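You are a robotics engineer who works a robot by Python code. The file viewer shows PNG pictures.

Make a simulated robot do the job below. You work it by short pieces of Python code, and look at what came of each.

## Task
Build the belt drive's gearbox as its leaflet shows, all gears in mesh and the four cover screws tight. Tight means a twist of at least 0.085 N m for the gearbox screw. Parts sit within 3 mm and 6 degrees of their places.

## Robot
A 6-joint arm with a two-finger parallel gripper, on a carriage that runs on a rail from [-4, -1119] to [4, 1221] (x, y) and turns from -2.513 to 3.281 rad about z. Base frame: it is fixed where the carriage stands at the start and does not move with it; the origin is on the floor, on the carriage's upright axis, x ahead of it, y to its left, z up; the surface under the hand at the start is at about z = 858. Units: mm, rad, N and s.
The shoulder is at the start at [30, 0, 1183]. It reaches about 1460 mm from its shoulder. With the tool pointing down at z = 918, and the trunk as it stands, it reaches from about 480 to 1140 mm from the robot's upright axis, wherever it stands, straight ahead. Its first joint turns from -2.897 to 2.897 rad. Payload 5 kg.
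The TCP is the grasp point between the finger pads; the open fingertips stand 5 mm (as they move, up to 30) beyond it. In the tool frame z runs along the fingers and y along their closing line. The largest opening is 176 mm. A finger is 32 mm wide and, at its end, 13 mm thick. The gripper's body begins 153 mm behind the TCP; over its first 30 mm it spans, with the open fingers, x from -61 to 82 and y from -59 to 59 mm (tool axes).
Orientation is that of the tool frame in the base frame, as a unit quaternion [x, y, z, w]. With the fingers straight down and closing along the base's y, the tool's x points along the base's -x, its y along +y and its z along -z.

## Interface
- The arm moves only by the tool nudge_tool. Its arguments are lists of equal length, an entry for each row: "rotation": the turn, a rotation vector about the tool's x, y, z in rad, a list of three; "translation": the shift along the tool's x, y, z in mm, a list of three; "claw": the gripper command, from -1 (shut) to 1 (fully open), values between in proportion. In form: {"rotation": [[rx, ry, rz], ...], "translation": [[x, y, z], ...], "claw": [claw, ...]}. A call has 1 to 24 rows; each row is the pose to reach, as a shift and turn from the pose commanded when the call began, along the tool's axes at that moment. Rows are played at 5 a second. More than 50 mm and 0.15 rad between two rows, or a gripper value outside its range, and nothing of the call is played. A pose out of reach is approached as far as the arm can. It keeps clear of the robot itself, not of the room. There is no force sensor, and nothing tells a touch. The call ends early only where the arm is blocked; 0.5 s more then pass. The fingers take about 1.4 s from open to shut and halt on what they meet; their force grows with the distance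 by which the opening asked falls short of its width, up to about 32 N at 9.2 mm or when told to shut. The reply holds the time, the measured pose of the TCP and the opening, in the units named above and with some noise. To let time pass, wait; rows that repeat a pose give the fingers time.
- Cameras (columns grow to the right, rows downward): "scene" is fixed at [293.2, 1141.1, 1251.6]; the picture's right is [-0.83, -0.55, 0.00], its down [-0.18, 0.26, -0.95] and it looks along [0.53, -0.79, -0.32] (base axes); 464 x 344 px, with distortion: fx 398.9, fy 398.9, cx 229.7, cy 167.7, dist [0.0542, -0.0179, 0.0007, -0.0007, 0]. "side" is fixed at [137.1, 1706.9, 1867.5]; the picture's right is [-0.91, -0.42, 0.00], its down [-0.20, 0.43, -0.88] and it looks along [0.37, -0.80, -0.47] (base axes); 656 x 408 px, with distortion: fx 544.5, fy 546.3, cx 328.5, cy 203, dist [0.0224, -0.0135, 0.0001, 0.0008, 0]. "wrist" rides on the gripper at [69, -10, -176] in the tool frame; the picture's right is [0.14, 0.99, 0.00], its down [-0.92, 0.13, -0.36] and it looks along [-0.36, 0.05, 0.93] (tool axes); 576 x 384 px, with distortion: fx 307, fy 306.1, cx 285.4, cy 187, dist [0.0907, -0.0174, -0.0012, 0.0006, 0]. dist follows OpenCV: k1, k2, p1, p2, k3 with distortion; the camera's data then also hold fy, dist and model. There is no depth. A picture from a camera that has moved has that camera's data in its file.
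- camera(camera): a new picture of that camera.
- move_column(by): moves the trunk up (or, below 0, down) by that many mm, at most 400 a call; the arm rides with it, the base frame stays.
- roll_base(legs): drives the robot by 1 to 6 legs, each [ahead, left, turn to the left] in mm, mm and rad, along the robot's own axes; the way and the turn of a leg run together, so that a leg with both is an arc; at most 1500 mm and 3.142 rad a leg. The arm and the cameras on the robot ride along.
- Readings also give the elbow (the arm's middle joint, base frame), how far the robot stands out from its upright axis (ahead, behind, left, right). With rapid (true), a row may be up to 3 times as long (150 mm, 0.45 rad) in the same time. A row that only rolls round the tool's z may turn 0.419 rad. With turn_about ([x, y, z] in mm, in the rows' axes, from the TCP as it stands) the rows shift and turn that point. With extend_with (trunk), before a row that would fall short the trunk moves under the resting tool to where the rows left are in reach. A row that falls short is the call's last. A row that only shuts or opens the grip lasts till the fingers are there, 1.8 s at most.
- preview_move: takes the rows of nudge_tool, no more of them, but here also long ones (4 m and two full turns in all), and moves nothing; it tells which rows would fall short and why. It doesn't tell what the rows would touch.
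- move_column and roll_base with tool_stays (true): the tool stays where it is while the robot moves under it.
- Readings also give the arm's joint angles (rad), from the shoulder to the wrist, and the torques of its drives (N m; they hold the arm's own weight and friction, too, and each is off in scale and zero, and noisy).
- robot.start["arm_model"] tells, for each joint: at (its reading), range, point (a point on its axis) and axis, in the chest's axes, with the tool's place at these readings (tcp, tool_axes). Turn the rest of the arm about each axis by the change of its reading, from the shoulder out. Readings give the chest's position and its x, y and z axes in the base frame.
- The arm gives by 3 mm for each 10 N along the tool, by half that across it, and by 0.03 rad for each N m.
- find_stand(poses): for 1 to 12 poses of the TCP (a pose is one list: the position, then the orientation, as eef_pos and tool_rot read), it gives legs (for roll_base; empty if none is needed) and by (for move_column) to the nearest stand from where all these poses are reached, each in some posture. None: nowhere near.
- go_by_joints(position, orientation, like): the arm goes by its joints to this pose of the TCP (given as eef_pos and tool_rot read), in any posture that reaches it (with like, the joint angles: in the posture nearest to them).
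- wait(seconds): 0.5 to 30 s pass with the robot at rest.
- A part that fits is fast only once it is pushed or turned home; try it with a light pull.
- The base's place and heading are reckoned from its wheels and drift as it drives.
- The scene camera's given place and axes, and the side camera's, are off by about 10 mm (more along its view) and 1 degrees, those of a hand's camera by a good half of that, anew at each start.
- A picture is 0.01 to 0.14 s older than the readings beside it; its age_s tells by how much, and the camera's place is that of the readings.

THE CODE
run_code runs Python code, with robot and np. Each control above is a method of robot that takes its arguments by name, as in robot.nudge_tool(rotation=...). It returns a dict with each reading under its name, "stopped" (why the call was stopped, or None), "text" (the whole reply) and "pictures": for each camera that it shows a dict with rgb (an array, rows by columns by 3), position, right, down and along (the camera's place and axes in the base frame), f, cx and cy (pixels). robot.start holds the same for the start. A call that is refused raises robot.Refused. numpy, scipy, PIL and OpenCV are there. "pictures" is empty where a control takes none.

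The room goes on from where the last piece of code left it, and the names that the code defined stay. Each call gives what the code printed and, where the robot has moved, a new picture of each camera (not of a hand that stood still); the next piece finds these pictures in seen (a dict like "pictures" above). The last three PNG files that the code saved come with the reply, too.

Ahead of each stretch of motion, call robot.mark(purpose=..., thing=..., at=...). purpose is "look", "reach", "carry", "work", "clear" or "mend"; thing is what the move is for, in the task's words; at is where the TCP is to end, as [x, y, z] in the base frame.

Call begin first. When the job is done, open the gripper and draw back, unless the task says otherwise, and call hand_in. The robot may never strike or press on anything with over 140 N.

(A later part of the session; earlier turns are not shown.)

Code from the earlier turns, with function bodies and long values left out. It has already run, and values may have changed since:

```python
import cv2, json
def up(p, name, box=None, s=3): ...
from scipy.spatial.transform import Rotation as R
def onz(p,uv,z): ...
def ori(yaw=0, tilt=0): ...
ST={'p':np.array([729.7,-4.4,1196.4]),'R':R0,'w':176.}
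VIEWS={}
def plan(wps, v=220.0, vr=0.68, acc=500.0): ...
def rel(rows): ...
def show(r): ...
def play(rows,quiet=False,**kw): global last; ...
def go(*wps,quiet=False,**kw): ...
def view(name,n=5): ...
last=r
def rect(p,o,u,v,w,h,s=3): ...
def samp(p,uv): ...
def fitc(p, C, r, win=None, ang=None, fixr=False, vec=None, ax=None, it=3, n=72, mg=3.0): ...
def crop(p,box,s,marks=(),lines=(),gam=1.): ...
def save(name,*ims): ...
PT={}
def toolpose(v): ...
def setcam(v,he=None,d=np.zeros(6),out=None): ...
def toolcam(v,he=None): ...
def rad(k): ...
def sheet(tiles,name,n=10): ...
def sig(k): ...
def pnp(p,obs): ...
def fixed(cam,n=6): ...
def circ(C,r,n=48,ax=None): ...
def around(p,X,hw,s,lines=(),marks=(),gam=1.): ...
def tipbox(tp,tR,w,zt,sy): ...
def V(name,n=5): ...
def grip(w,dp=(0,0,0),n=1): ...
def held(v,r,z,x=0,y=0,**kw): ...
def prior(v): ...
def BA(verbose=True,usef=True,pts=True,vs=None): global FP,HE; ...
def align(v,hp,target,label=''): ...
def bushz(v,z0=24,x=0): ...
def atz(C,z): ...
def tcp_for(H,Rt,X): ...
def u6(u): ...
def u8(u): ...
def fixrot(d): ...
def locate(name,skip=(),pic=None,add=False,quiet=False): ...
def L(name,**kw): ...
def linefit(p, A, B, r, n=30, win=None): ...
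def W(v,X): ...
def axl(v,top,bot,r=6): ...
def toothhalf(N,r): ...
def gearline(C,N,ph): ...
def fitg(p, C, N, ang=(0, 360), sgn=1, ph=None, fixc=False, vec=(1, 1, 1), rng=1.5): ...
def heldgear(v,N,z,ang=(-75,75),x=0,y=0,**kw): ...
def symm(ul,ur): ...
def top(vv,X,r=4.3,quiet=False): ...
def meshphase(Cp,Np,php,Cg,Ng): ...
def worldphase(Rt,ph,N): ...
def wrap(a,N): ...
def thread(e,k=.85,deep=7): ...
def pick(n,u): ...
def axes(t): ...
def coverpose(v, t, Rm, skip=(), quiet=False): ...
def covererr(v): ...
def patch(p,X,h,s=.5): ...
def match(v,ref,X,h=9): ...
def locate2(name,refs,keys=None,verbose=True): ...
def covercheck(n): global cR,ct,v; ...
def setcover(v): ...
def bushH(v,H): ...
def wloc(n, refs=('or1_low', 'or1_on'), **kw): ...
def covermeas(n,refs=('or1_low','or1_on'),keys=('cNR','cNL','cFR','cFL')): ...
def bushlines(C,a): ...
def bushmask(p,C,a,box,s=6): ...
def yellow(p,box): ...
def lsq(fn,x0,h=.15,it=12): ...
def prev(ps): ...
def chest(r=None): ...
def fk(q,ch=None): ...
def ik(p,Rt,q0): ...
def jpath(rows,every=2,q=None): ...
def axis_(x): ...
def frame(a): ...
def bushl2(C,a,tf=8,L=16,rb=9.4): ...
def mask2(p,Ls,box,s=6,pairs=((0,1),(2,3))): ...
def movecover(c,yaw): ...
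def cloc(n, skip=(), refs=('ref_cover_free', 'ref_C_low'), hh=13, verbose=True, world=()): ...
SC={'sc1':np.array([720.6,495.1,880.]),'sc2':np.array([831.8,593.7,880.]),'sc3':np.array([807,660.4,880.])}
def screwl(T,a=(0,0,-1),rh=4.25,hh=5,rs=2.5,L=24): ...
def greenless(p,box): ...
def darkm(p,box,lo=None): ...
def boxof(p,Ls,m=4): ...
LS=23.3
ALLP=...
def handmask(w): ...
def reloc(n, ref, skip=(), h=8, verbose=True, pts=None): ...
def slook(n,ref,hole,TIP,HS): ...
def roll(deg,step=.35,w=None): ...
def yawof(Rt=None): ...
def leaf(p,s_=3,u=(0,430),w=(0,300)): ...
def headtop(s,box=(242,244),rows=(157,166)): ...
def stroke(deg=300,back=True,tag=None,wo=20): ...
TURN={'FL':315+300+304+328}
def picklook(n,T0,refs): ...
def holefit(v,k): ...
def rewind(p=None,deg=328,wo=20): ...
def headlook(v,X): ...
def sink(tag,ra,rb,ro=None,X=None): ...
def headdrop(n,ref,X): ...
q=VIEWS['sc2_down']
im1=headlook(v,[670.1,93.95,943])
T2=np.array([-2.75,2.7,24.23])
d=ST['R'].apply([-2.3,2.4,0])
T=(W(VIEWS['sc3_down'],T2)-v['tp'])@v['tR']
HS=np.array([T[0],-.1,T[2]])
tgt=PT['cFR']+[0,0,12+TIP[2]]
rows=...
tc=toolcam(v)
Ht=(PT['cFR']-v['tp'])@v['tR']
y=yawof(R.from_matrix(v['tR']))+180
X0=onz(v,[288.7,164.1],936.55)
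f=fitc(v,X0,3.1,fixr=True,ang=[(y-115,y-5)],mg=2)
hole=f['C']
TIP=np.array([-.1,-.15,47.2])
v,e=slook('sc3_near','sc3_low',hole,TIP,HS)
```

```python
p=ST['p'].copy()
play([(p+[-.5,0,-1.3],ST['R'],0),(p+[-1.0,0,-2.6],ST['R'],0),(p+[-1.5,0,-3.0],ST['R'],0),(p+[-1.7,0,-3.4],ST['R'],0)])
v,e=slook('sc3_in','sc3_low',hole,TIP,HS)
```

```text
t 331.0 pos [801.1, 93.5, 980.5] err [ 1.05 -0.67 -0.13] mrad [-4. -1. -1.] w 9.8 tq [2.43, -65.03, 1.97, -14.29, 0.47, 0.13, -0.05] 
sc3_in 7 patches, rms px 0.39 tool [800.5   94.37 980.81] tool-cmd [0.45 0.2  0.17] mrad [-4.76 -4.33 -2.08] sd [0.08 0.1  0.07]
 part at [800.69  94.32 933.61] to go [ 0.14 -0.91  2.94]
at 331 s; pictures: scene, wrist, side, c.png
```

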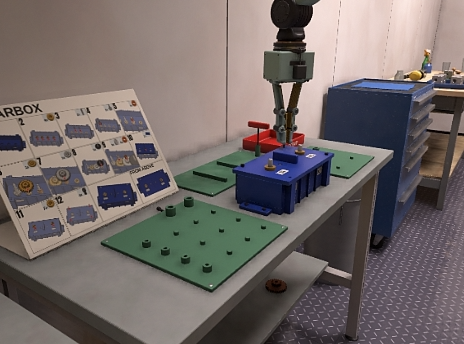

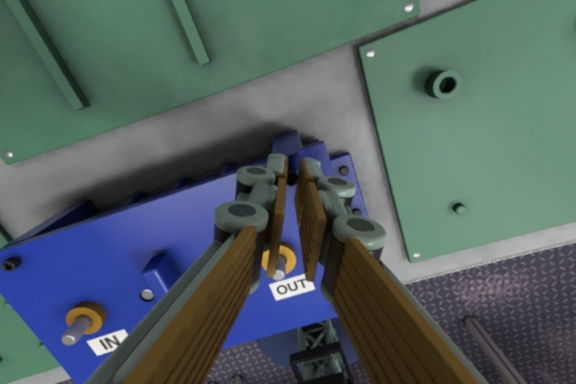

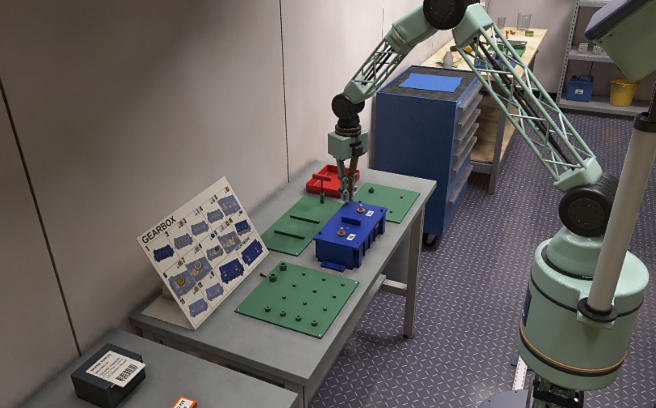

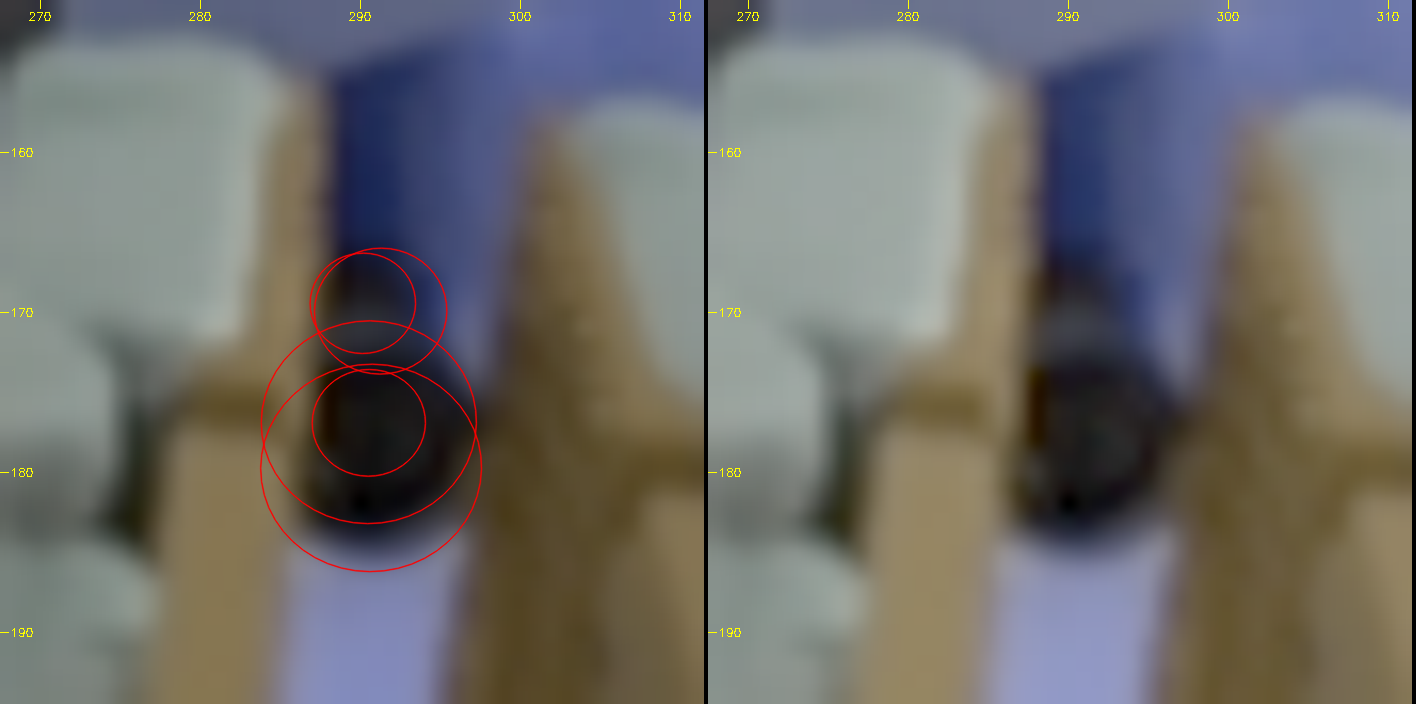

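```python
go(dict(p=ST['p']+[.5,-.5,-11.6],v=15))
ALLP.update({'ra1':[900,256,866],'ra2':[900,137,866],'pg':[680,-58,861],'mc3':[873,-45,856.5],'mc2':[866,8,856.5]})
v,e=slook('sc3_in2','sc3_low',hole,TIP,HS)
```

```text
t 331.9 pos [801.3, 94.0, 971.6] err [0.75 0.33 2.57] mrad [-5.  3. -3.] w 9.8 tq [4.75, -62.34, 2.5, -13.67, -0.29, -0.28, 0.07] 
sc3_in2 9 patches, rms px 0.07 tool [800.37  94.09 971.12] tool-cmd [-0.18  0.43  2.09] mrad [-5.41 -1.09 -2.22] sd [0.06 0.07 0.06]
 part at [800.4   94.02 923.92] to go [ 0.42 -0.6  12.63]
at 332 s; pictures: scene, wrist, side, c.png
```

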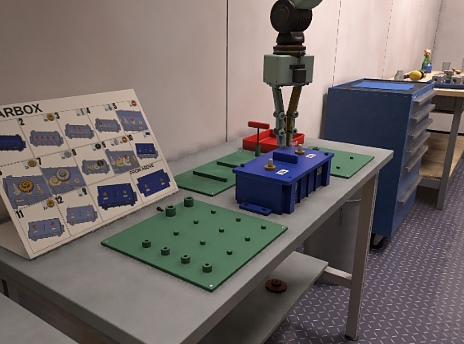

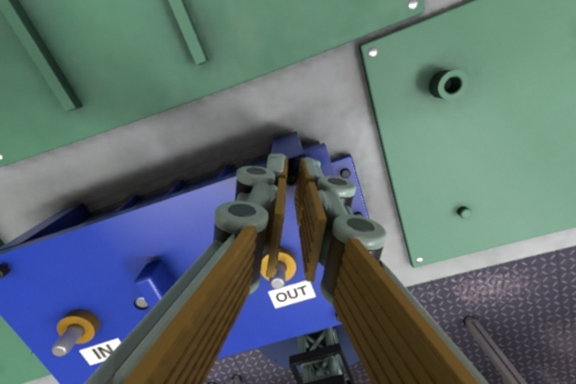

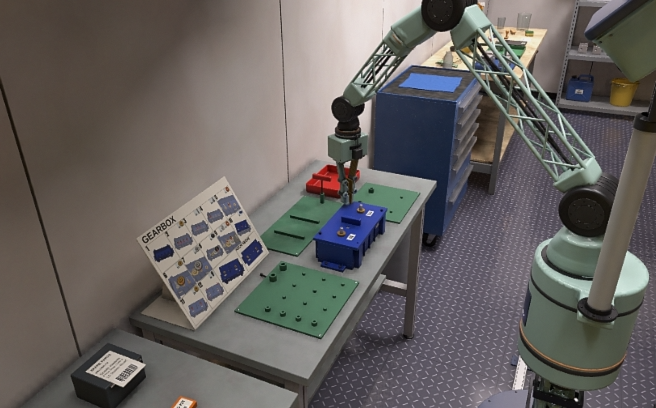

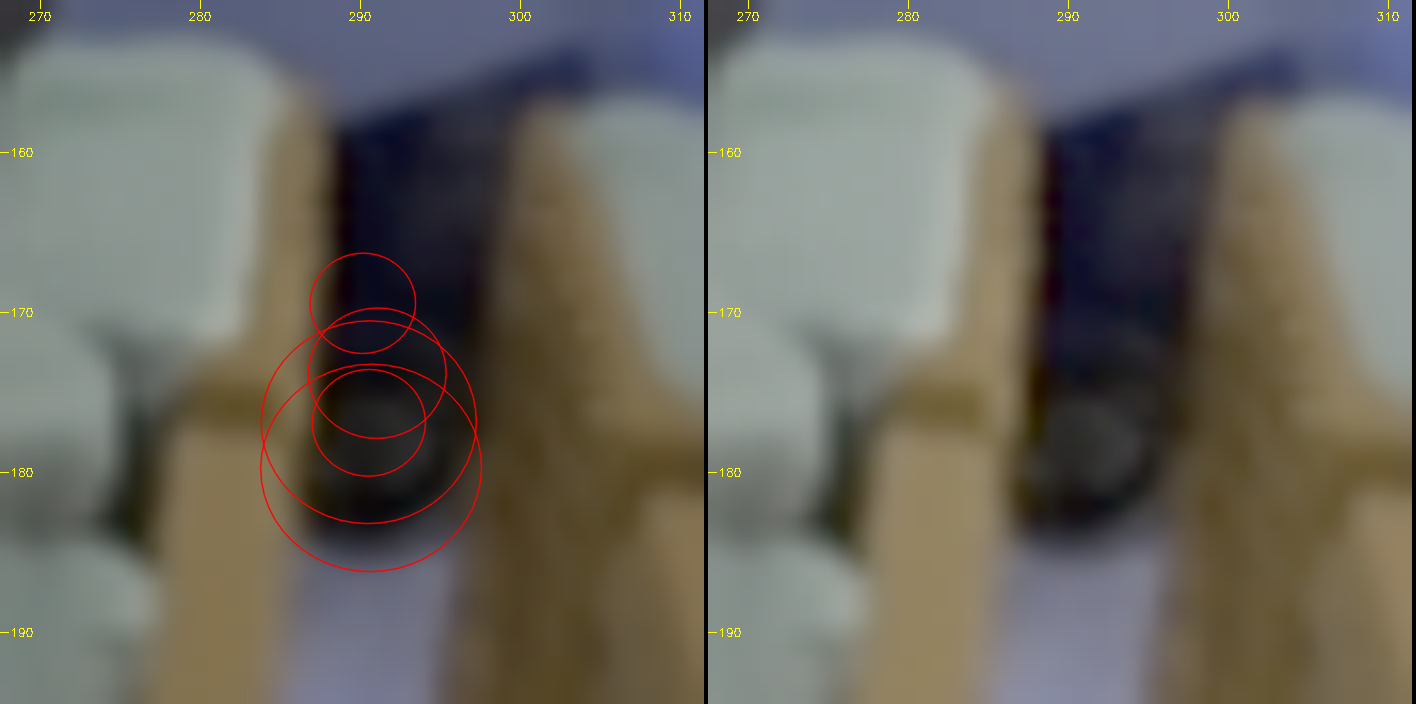

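```python
robot.mark(purpose='work',thing='screw',at=[800.4,94,969])
print(last['joint angles'][6])
play(roll(328,.4)); view('sc3_s1_b'); TURN['FR']=328
XF=[800.6,94,945]; im=[]
for i in (2,3,4):
    rewind([800.3,94.1,969.2])
    if i==2: v=reloc('sc3_o2','sc3_in2')
    else: v=headdrop(f'sc3_o{i}','sc3_o2',XF)
    im.append(headlook(v,[800.6,94,946.4]))
    stroke(328,back=False,tag=f'sc3_s{i}'); TURN['FR']+=328
save('c.png',*im); print(TURN)
# the lying screw in stored pictures
ims=[]
for n in ['sc1_down','sc1_held','sc1_low','sc1_in3','sc1_o2','ax2_down','F_down']:
    ims.append(around(VIEWS[n],[918,502,853],(22,18),6,gam=.6))
save('d.png',*ims)
```

```text
-2.868
t 336.3 pos [801.3, 93.2, 969.2] err [ 0.75 -0.47  0.17] mrad [-2.  2. -1.] w 9.8 tq [2.62, -65.66, 2.42, -11.9, 0.28, 0.11, -0.19] 
sc3_o2 9 patches, rms px 0.19 tool [800.55  93.76 969.85] tool-cmd [ 0.25 -0.34  0.65] mrad [-1.43 -5.75  5.5 ] sd [0.07 0.07 0.06]
head in tool [-0.2  -0.21 23.45]
t 341.9 pos [801.6, 92.6, 970.0] err [ 1.3 -1.5  0.8] mrad [ 1. -2.  3.] w 9.6 tq [2.86, -65.42, 1.91, -13.56, 0.23, 0.15, -0.05] 
t 346.2 pos [801.8, 93.9, 969.1] err [ 1.5 -0.2 -0.1] mrad [-6. -2. -1.] w 9.6 tq [2.84, -67.26, 2.15, -11.18, 0.17, 1.48, -0.07] 
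sc3_o3 head shift [0.24 0.24] corr 0.92 -> lower by 0.47
head in tool [ 0.38 -1.52 22.86]
t 351.9 pos [800.7, 94.1, 969.6] err [0.4 0.  0.4] mrad [-0. -2.  5.] w 9.7 tq [5.0, -66.0, 2.35, -13.04, -0.73, 0.5, 0.03] 
t 356.3 pos [801.1, 93.6, 969.3] err [ 0.8 -0.5  0.1] mrad [ 4.  2. -1.] w 8.5 tq [0.47, -67.03, 2.71, -13.61, 0.41, 0.59, 0.04] 
sc3_o4 head shift [0.59 0.17] corr 0.87 -> lower by 1.52
head in tool [ 0.6  -0.52 23.08]
t 362.2 pos [801.6, 93.3, 969.4] err [ 1.3 -0.8  0.2] mrad [ 1. -6. -1.] w 9.7 tq [4.42, -64.36, 2.05, -12.65, -0.17, 0.86, 0.0] 
t 366.6 pos [800.4, 93.8, 969.5] err [ 0.1 -0.3  0.3] mrad [0. 0. 1.] w 9.7 tq [-0.13, -69.55, 2.83, -12.13, 1.1, 1.03, -0.16] 
{'FL': 1247, 'NR': 1640, 'FR': 1312}
at 367 s; pictures: scene, wrist, side, c.png, d.png
```

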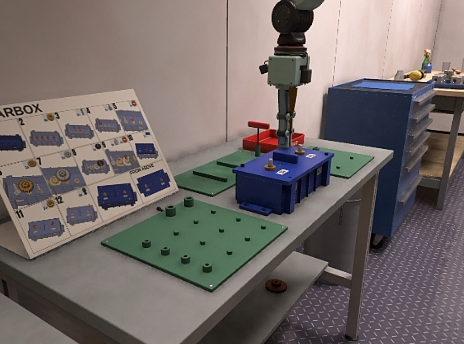

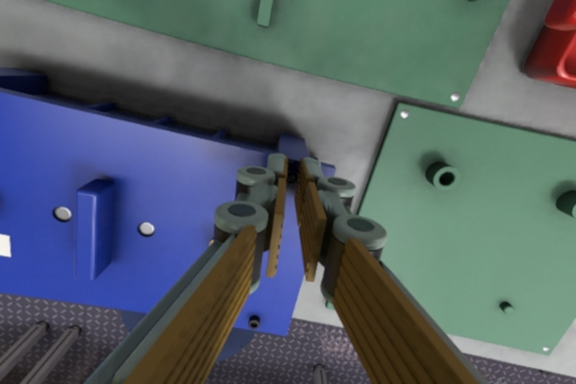

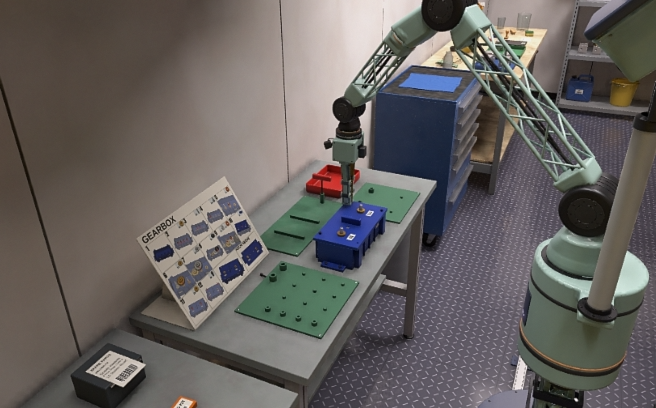

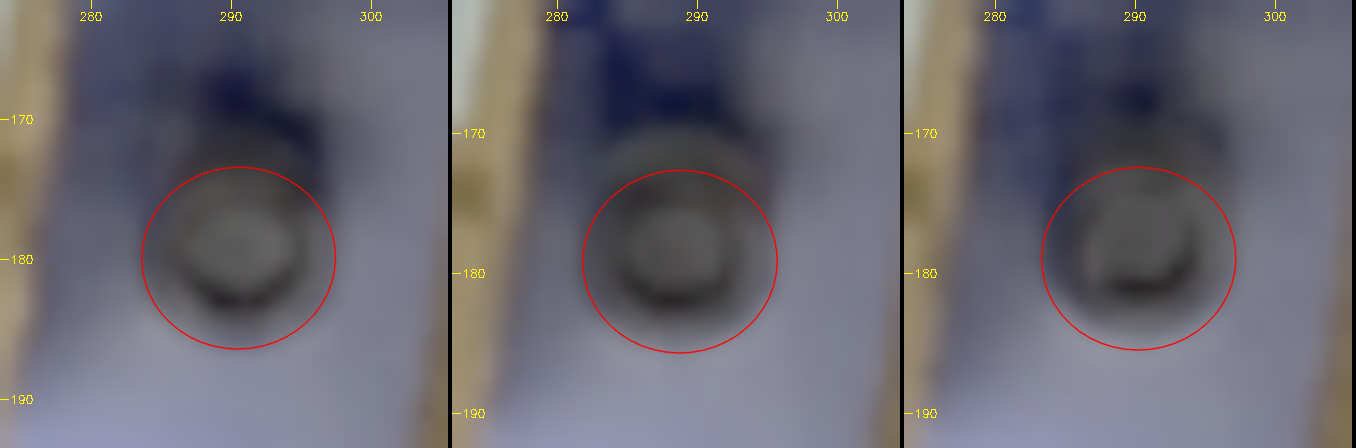

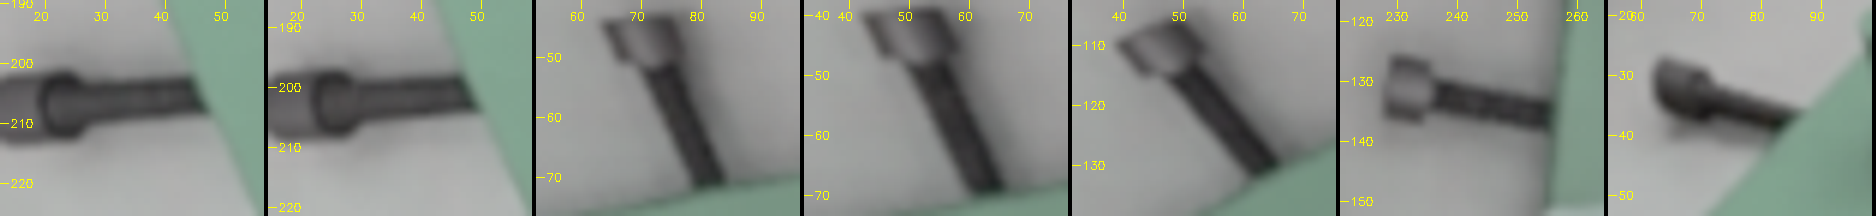

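```python
def ax4(x): return np.array([-np.cos(x[3]/20)*np.cos(x[4]/20),-np.sin(x[3]/20)*np.cos(x[4]/20),-np.sin(x[4]/20)])
ob=[]
for n in ['sc1_low','sc1_in3','sc1_o2','ax2_down','F_down','sc1_held']:
    q=VIEWS[n]; b=boxof(q,screwl([929,502,854],(-1,0,-.1),rh=4.8,hh=6,L=23.3),5)
    if not b: continue
    x0,y0,x1,y1=b; I=q['f32'][y0:y1,x0:x1]; g=(I[...,1]-I[...,0])/(I.mean(-1)+10); wt=1-cv2.dilate((g>.12).astype(np.uint8),np.ones((3,3),np.uint8)); m=I.mean(-1); bg=np.percentile(m[wt>0],70); y=np.clip((bg*.85-m)/(bg*.85-bg*.45),0,1); ob.append((n,q,b,y,wt))
def fn(x): return np.concatenate([((mask2(q,screwl(x[:3],ax4(x),rh=x[5],hh=x[6],rs=x[7],L=23.3),b)-y)*wt).ravel() for n,q,b,y,wt in ob])
x=lsq(fn,[929,502,854,0,2.4,4.75,6,2.5],it=25); print(x,np.degrees(x[3:5]/20)); T4=x[:3]; a4=ax4(x); print('tip',T4+23.3*a4)
save('d.png',*[around(q,T4+11*a4,(20,20),7,gam=.6,lines=screwl(T4,a4,rh=x[5],hh=x[6],rs=x[7],L=23.3)) for n,q,b,y,wt in ob])
```

```text
[930.86 499.84 852.65  -1.56   2.78   5.3    5.84   3.65] [-4.46  7.95]
tip [907.85 501.64 849.42]
at 367 s; pictures: d.png
```

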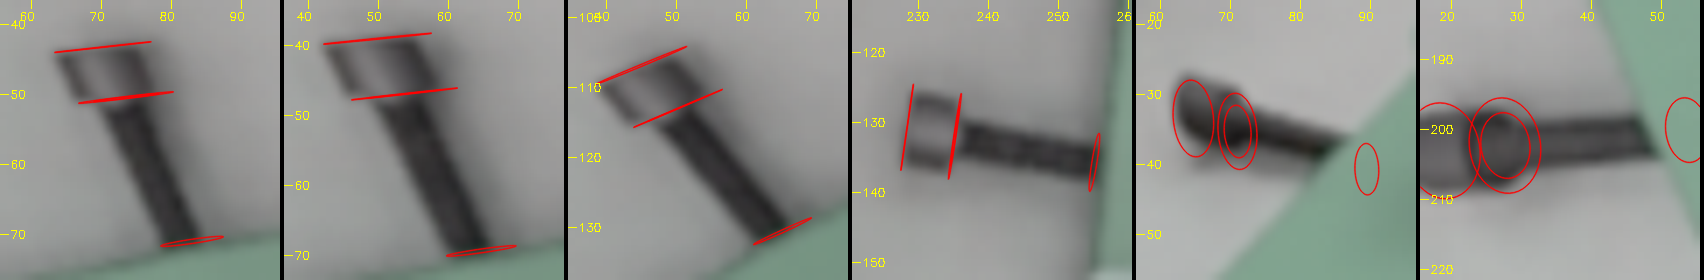

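```python
T4=np.array([930.5,500.0,853.6]); a4=np.array([-.99,.077,-.122]); a4/=np.linalg.norm(a4)
Rp=ori(175.5); H4=np.array([-6.5,0,25.9]); pp=tcp_for(H4,Rp,T4); print(pp,Rp.inv().apply(a4))
rowsA=plan([dict(p=[800.5,95,1010],R=ori(-160),r=18),dict(p=[835,210,1020],R=ori(-60),r=40),dict(p=[875,350,1010],R=ori(50),w=22,r=40),dict(p=pp+[-8,-10,90],R=ori(150),r=40),dict(p=pp+[0,0,30],R=Rp,r=10),dict(p=pp+[0,0,12],v=70)],vr=.73); qq=jpath(rowsA,5)
sv=dict(ST)
for yw in (90,120):
    ST.update(p=pp,R=Rp); Rq=ori(yw,-83); tip=H4+23.3*Rp.inv().apply(a4); pq=tcp_for(tip,Rq,PT['cNL']+[0,0,10]); print(yw,pq,Rq.apply(Rp.inv().apply(a4)))
    rowsB=plan([dict(p=pp+[4,0,5],r=4,v=40),dict(p=pp+[-5,0,90],r=40),dict(p=pq+[60,70,70],R=ori(yw+15,-60),r=60),dict(p=pq+[0,0,20],R=Rq,r=12),dict(p=pq,v=50)]); jpath(rowsB,4,q=qq[-1])
    print([ (pq+Rq.apply(c)).round(0).tolist() for c in ([-16,0,30],[-61,0,-153],[0,0,-333])])
ST.update(sv)
```

```text
[936.98 499.49 879.5 ] [-0.99  0.    0.12]
0 [800.  94. 976.] [ 0.21  0.71  1.76 -0.    0.67  2.8 ]
5 [ 810.  126. 1013.] [ 0.17  0.67  1.73 -0.    0.74  2.15]
10 [ 824.  174. 1017.] [ 0.11  0.68  1.71 -0.    0.75  1.49]
15 [ 839.  223. 1019.] [ 0.05  0.69  1.68 -0.    0.77  0.83]
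20 [ 854.  276. 1015.] [-0.02  0.71  1.64 -0.    0.79  0.16]
25 [ 869.  329. 1011.] [-0.08  0.73  1.6  -0.    0.81 -0.5 ]
30 [ 889.  385. 1000.] [-0.14  0.78  1.53 -0.    0.84 -1.16]
35 [911. 443. 983.] [-0.2   0.83  1.44 -0.    0.87 -1.83]
40 [932. 493. 949.] [-0.25  0.91  1.35 -0.    0.88 -2.51]
44 [937. 499. 892.] [-0.26  0.97  1.35 -0.    0.82 -2.8 ]
max step [0.01 0.02 0.02 0.   0.03 0.14]
90 [669.87 348.18 979.46] [-0. -0. -1.]
0 [941. 499. 886.] [-0.26  0.98  1.34 -0.    0.82 -2.8 ]
4 [908. 490. 979.] [-0.3   0.82  1.48 -0.16  0.78 -2.52]
8 [ 841.  463. 1006.] [-0.43  0.73  1.75 -0.77  0.73 -1.51]
12 [ 773.  436. 1032.] [-0.56  0.75  1.84 -1.02  1.04 -0.8 ]
16 [ 706.  390. 1030.] [-0.61  0.89  1.83 -1.01  1.42 -0.4 ]
20 [670. 348. 988.] [-0.58  1.05  1.79 -0.97  1.61 -0.24]
21 [670. 348. 979.] [-0.58  1.07  1.79 -0.97  1.61 -0.24]
max step [0.04 0.07 0.1  0.16 0.1  0.26]
[[670.0, 320.0, 960.0], [670.0, 507.0, 938.0], [670.0, 679.0, 1020.0]]
120 [657.41 344.85 979.46] [-0. -0. -1.]
0 [941. 499. 886.] [-0.26  0.98  1.34 -0.    0.82 -2.8 ]
4 [897. 486. 982.] [-0.3   0.78  1.57 -0.2   0.67 -2.51]
8 [ 804.  449. 1017.] [-0.46  0.64  2.01 -1.3   0.58 -1.05]
12 [ 714.  407. 1041.] [-0.64  0.71  2.22 -1.56  1.07 -0.25]
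16 [658. 346. 997.] [-0.68  0.98  2.19 -1.41  1.44  0.03]
18 [657. 345. 979.] [-0.68  1.01  2.18 -1.41  1.44  0.05]
max step [0.05 0.08 0.15 0.32 0.15 0.42]
[[671.0, 321.0, 960.0], [578.0, 483.0, 938.0], [492.0, 631.0, 1020.0]]
at 367 s; pictures: none, as the robot has not moved
```

```python
robot.mark(purpose='clear',thing='screw',at=[800.4,94,1005])
grip(22); v=reloc('sc3_free','sc3_s4_b',verbose=False); v=cloc('sc3_free',skip=['cFR','cNR','cFL'],world=['f1','f2']); im1=headlook(v,[800.6,94,943])
robot.mark(purpose='reach',thing='screw',at=pp.tolist())
rowsA=plan([dict(p=[800.5,95,1010],R=ori(-160),r=18),dict(p=[835,210,1020],R=ori(-60),r=40),dict(p=[875,350,1010],R=ori(50),w=22,r=40),dict(p=pp+[-8,-10,90],R=ori(150),r=40),dict(p=pp+[0,0,30],R=Rp,r=10),dict(p=pp+[0,0,10],v=70)],vr=.73)
play(rowsA)
v=L('sc4_hover',pic='w.png'); v=locate2('sc4_hover',['sc1_low','sc1_in3','sc2_down','sc1_down'])
save('c.png',around(v,T4+11*a4,(26,26),12,gam=.6,lines=screwl(T4,a4,rh=4.8,hh=6,L=23.3)),around(v,T4+11*a4,(26,26),12,gam=.6),im1)
```

```text
t 367.3 pos [801.0, 94.1, 969.7] err [0.7 0.  0.5] mrad [-4. -2.  1.] w 21.5 tq [2.17, -64.75, 2.32, -13.75, 0.36, 0.07, -0.05] 
no patches
Traceback (most recent call last):
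  File "code163", line 2, in <module>
    grip(22); v=reloc('sc3_free','sc3_s4_b',verbose=False); v=cloc('sc3_free',skip=['cFR','cNR','cFL'],world=['f1','f2']); im1=headlook(v,[800.6,94,943])
                                                              ~~~~^^^^^^^^^^^^^^^^^^^^^^^^^^^^^^^^^^^^^^^^^^^^^^^^^^^^^^^
  File "code124", line 28, in cloc
    s=least_squares(fn,DV[n]); DV[n]=s.x; setcam(v,None,s.x)
  File "code124", line 27, in fn
    z=((proj(setcam(v,None,x,b),Xs)-us)/.15).ravel(); return np.r_[np.sign(z)*np.sqrt(4*np.log1p(z*z/4)),(x-m)/sd]
        ~~~~^^^^^^^^^^^^^^^^^^^^^^^
  File "code3", line 12, in proj
    X=np.atleast_2d(np.array(X,float)); K,d=Kd(p); Xc=(X-p['position'])@Rc(p)
                                                       ~^~~~~~~~~~~~~~
ValueError: operands could not be broadcast together with shapes (1,0) (3,)
at 367 s; pictures: scene, wrist, side
```

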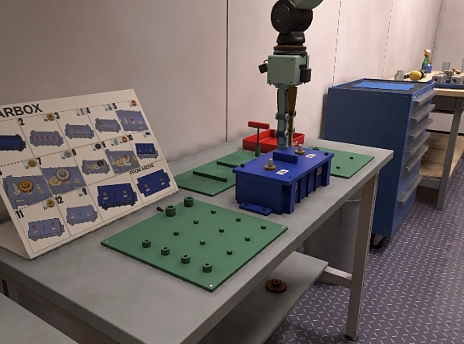

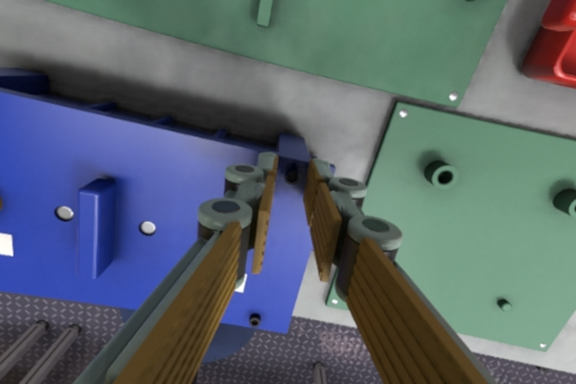

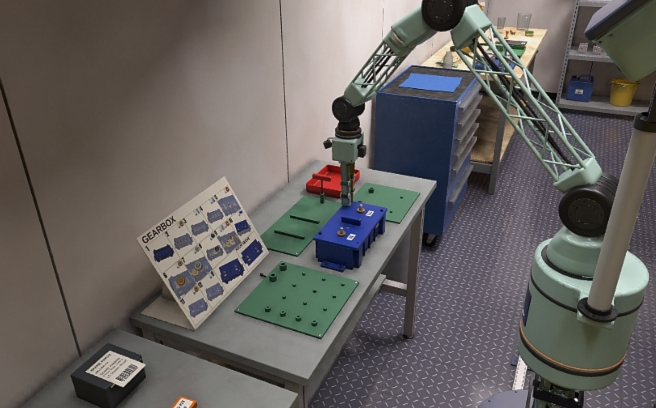

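```python
robot.mark(purpose='reach',thing='screw',at=pp.tolist())
rowsA=plan([dict(p=[800.5,95,1010],R=ori(-160),r=18),dict(p=[835,210,1020],R=ori(-60),r=40),dict(p=[875,350,1010],R=ori(50),w=22,r=40),dict(p=pp+[-8,-10,90],R=ori(150),r=40),dict(p=pp+[0,0,30],R=Rp,r=10),dict(p=pp+[0,0,10],v=70)],vr=.73)
play(rowsA)
v=L('sc4_hover',pic='w.png')
save('c.png',around(v,T4+11*a4,(26,26),12,gam=.6,lines=screwl(T4,a4,rh=4.8,hh=6,L=23.3)),around(v,T4+11*a4,(26,26),12,gam=.6))
```

```text
t 372.4 pos [858.9, 299.0, 1015.1] err [-1.33  0.7   1.41] mrad [-10.  -1.   0.] w 21.5 tq [1.88, -66.66, 2.38, -15.27, 0.25, 0.21, -0.03] 
t 377.1 pos [936.9, 497.6, 889.9] err [-0.08 -1.89  0.4 ] mrad [ 2.  2. -3.] w 21.5 tq [1.67, -78.41, 2.13, -15.47, 0.45, 0.12, 0.16] 
sc4_hover loc {'s4': [-0.0, 0.0]} 
  tool [936.98 498.12 889.17] tool-cmd [-0.   -1.37 -0.33] mrad [ 1.72  0.12 -2.85] sd [0.43 0.35 0.43]
at 377 s; pictures: scene, wrist, side, w.png, c.png
```

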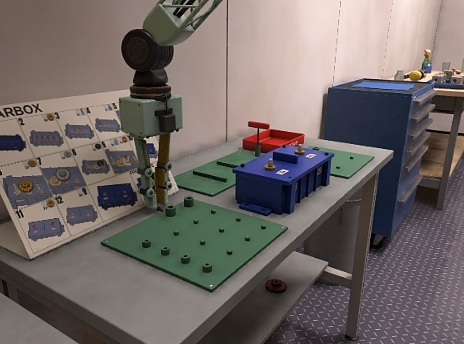

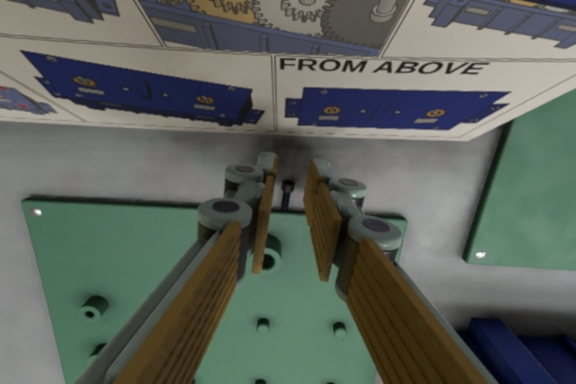

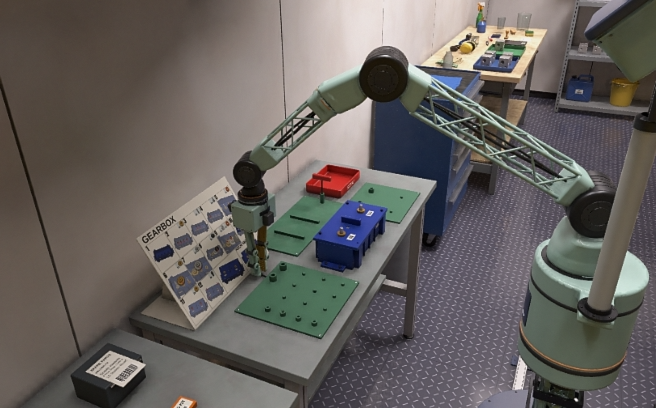

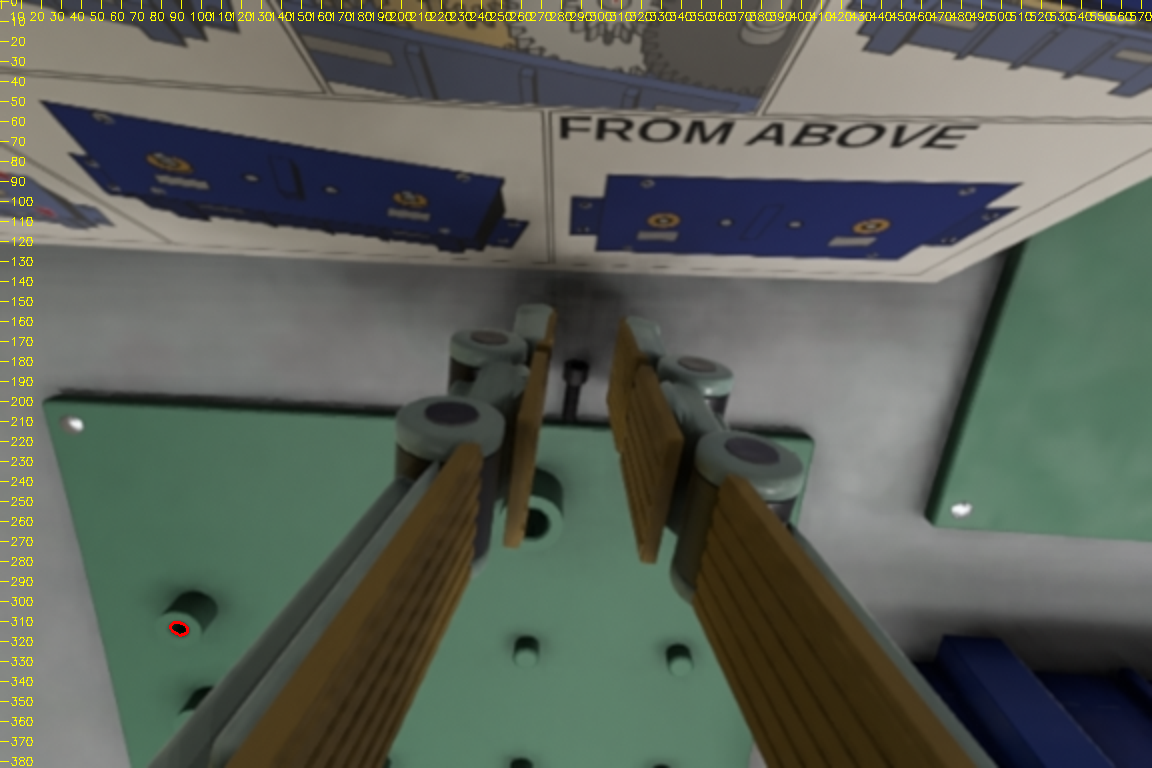

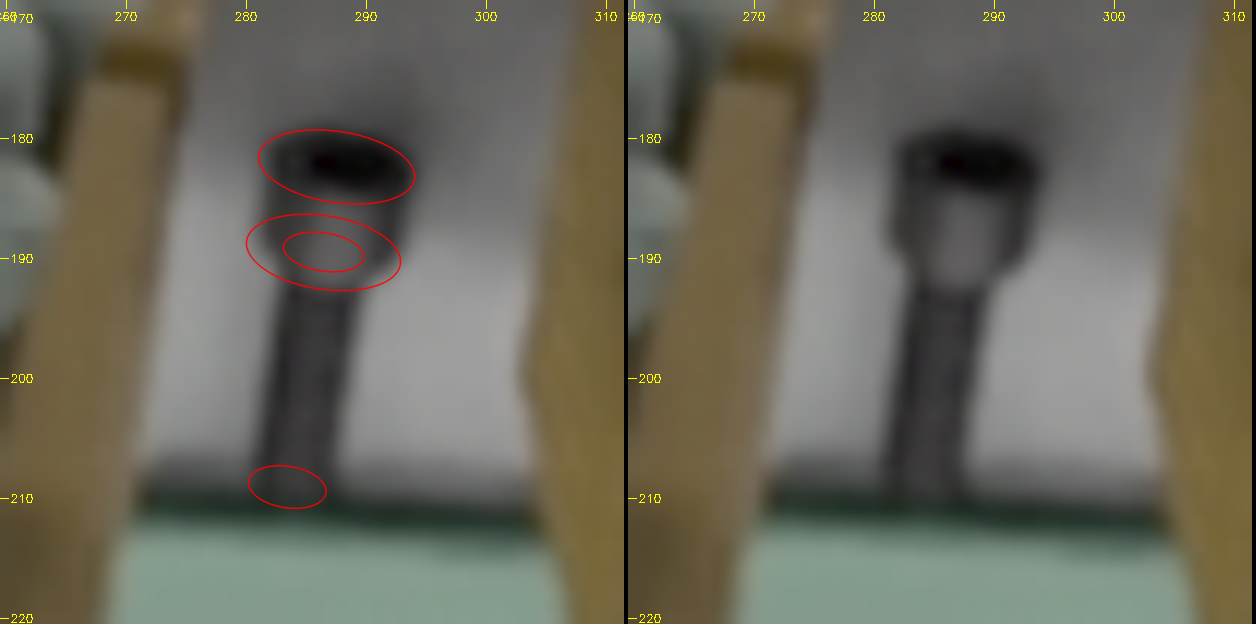

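```python
v=locate2('sc4_hover',['sc1_low','sc1_in3','sc2_down','sc1_down'])
T4=onz(v,[287.6,182.3],853.6); tp4=onz(v,[284.1,209],850.8); print(T4,tp4,np.degrees(np.arctan2(T4[1]-tp4[1],T4[0]-tp4[0])))
e=align(v,[-6.5,-.1,25.6],T4)
go(dict(p=ST['p']+[.85*e[0],.8*e[1],e[2]+4],v=25,r=0),dict(p=ST['p']+[.85*e[0],.8*e[1],e[2]],v=15))
v=reloc('sc4_down','sc4_hover'); T=(T4-v['tp'])@v['tR']; print('head top in tool',T)
save('c.png',around(v,T4+11*a4,(26,26),12,gam=.6,lines=screwl(T4,a4,rh=4.8,hh=6,L=23.3)),around(v,T4+11*a4,(26,26),12,gam=.6))
s=fixed('scene',10); save('s.png',around(s,[930,500,865],(24,20),14,gam=.7))
```

```text
sc4_hover {'q16': (2, [0.0, 1.2])} 
  tool [936.77 497.95 889.41] tool-cmd [-0.21 -1.54 -0.09] mrad [ 0.65  0.04 -4.12] sd [0.24 0.21 0.17 1.11 1.18 1.07]
[930.26 499.77 853.6 ] [907.24 501.11 850.8 ] -3.341514320392996
 part at [930.3  498.6  863.81] to go [ -0.04   1.17 -10.21]
t 378.0 pos [936.3, 498.5, 879.4] err [-0.65 -1.92  0.11] mrad [ 4.  2. -3.] w 21.5 tq [1.95, -79.48, 2.13, -15.47, 0.45, 0.17, 0.01] 
sc4_down 2 patches, rms px 0.01 tool [936.56 499.22 880.13] tool-cmd [-0.38 -1.21  0.84] mrad [ 1.83  0.65 -5.36] sd [0.07 0.25 0.1 ]
head top in tool [-6.31  0.03 26.54]
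at 378 s; pictures: scene, wrist, side, c.png, s.png
```

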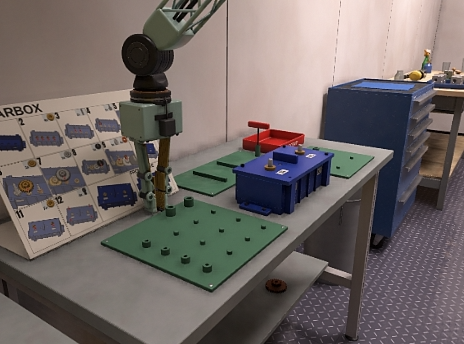

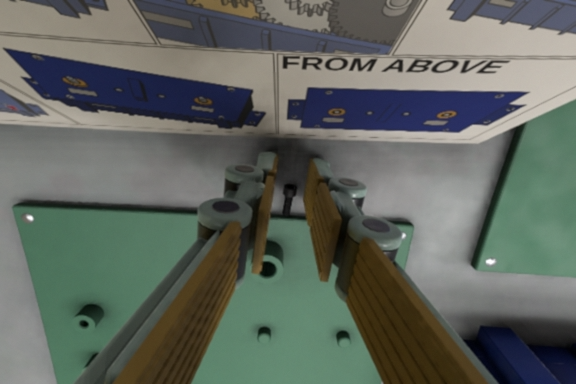

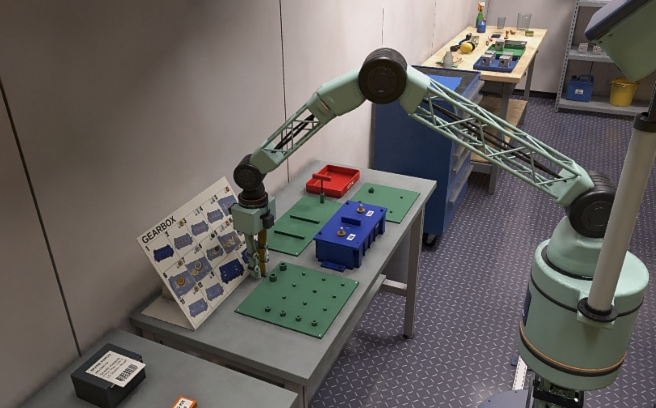

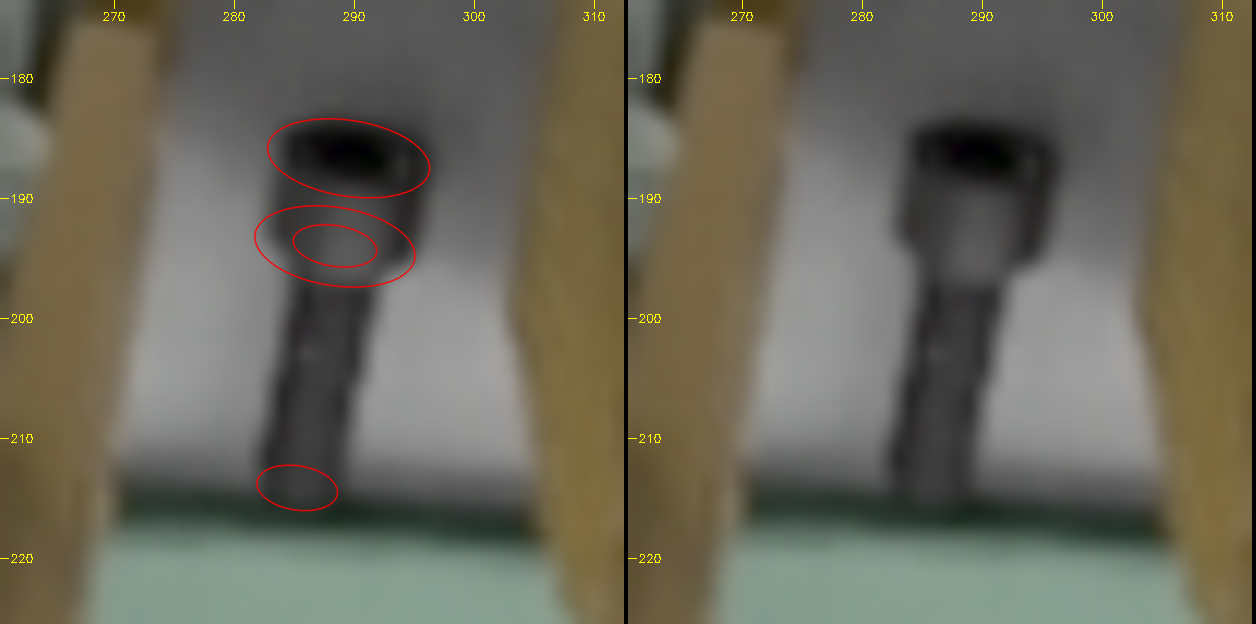

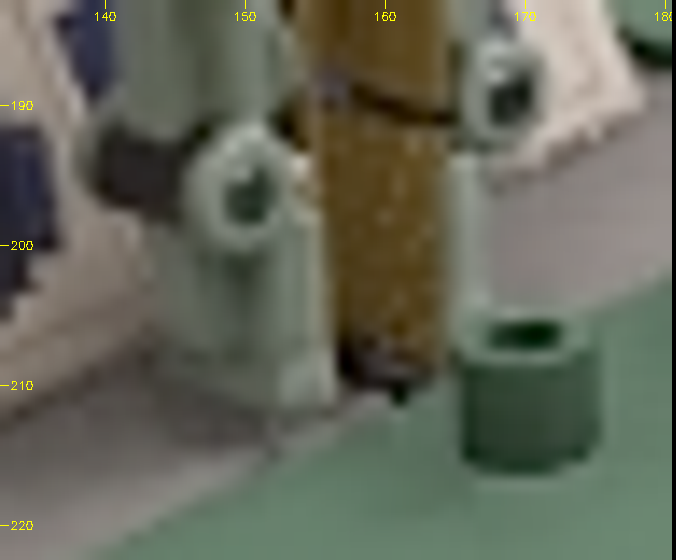

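```python
p=ST['p']+[0,0,-1.2]
play([(p,ST['R'],17),(p,ST['R'],0)])
v=reloc('sc4_held','sc4_down'); T=(T4-v['tp'])@v['tR']; print('head top in tool',T)
save('c.png',around(v,T4+11*a4,(26,26),12,gam=.6,lines=screwl(T4,a4,rh=4.8,hh=6,L=23.3)),around(v,T4+11*a4,(26,26),12,gam=.6))
```

```text
t 378.7 pos [935.8, 499.7, 879.1] err [-1.15 -0.72  1.01] mrad [ 4. -2.  3.] w 9.6 tq [1.9, -79.45, 2.22, -15.47, 0.32, 0.2, 0.05] 
sc4_held 2 patches, rms px 0.0 tool [936.46 499.04 879.2 ] tool-cmd [-0.48 -1.39  1.11] mrad [ 2.97 -2.2   3.18] sd [0.07 0.25 0.1 ]
head top in tool [-6.29 -0.18 25.59]
at 379 s; pictures: scene, wrist, side, c.png
```

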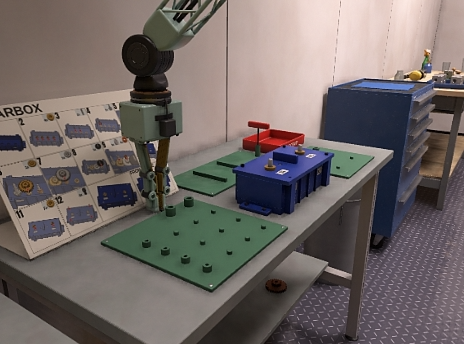

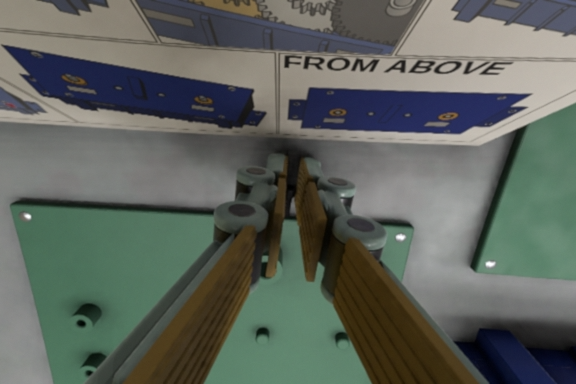

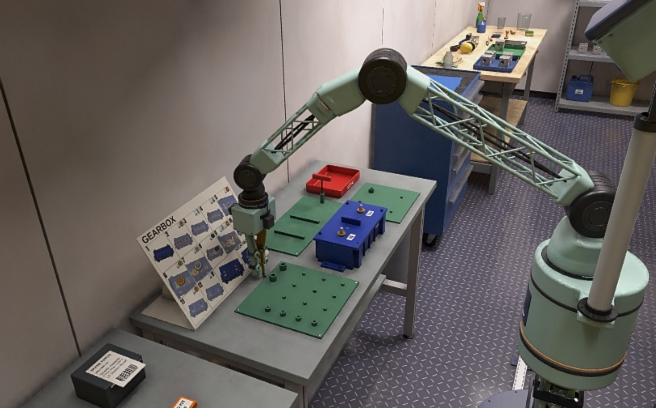

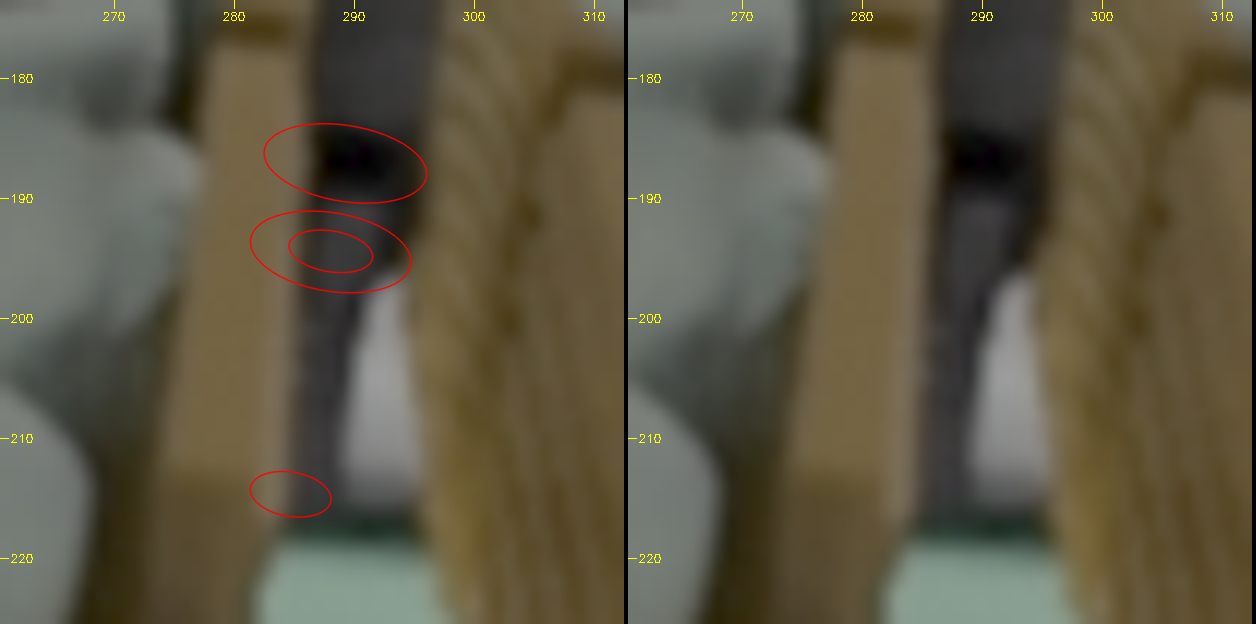

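```python
print(onz(v,[290,136],849))
H4=np.array([-6.3,-.1,25.7]); a4t=np.array([-np.cos(np.radians(7.3)),0,np.sin(np.radians(7.3))]); TIP=H4+23.3*a4t
Rq=ori(90,-82.7); pq=tcp_for(TIP,Rq,PT['cNL']+[0,0,9]); p=ST['p'].copy()
robot.mark(purpose='carry',thing='screw',at=pq.tolist())
rowsB=plan([dict(p=p+[5,-.4,.6],r=2,v=18),dict(p=p+[4,0,25],r=8,v=80),dict(p=p+[-10,0,95],r=40),dict(p=pq+[60,70,70],R=ori(105,-60),r=60),dict(p=pq+[0,0,20],R=Rq,r=12),dict(p=pq,v=50)]); jpath(rowsB,4)
play(rowsB)
view('sc4_low'); v=locate('sc4_low',skip=['cFL','cNR','cFR'],pic='w.png'); tc=toolcam(v)
Ht=(PT['cNL']-v['tp'])@v['tR']; print('hole in tool',Ht,'tip',TIP)
hl=(circ(PT['cNL'],3.1)-v['tp'])@v['tR']
save('c.png',around(tc,H4+18*a4t,(22,30),13,gam=.6,lines=screwl(H4,a4t,rh=4.8,hh=6,L=23.3)+[hl]),around(tc,H4+18*a4t,(22,30),13,gam=.6))
```

```text
[965.28 501.6  849.  ]
0 [940. 500. 879.] [-0.26  0.99  1.34  0.    0.81 -2.8 ]
4 [928. 500. 960.] [-0.26  0.9   1.36  0.    0.89 -2.8 ]
8 [862. 473. 998.] [-0.38  0.74  1.68 -0.56  0.69 -1.88]
12 [ 794.  445. 1024.] [-0.52  0.73  1.83 -0.99  0.92 -0.99]
16 [ 726.  410. 1040.] [-0.61  0.82  1.84 -1.02  1.29 -0.47]
20 [671. 349. 996.] [-0.58  1.04  1.8  -0.97  1.61 -0.25]
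22 [670. 348. 978.] [-0.58  1.06  1.79 -0.97  1.6  -0.24]
max step [0.04 0.07 0.09 0.17 0.11 0.27]
t 383.7 pos [670.4, 347.6, 979.5] err [ 0.65 -0.35  1.14] mrad [-2.  3.  3.] w 9.6 tq [2.7, -70.54, 2.09, -5.48, -0.53, 3.6, -0.02] 
sc4_low loc {'cNL': [-0.1, -0.1]} 
  tool [670.81 347.13 979.53] tool-cmd [ 1.06 -0.82  1.16] mrad [-1.93  3.24  3.26] sd [0.22 0.52 0.4 ]
hole in tool [-39.66   0.9   29.06] tip [-29.41  -0.1   28.66]
at 384 s; pictures: scene, wrist, side, w.png, c.png
```

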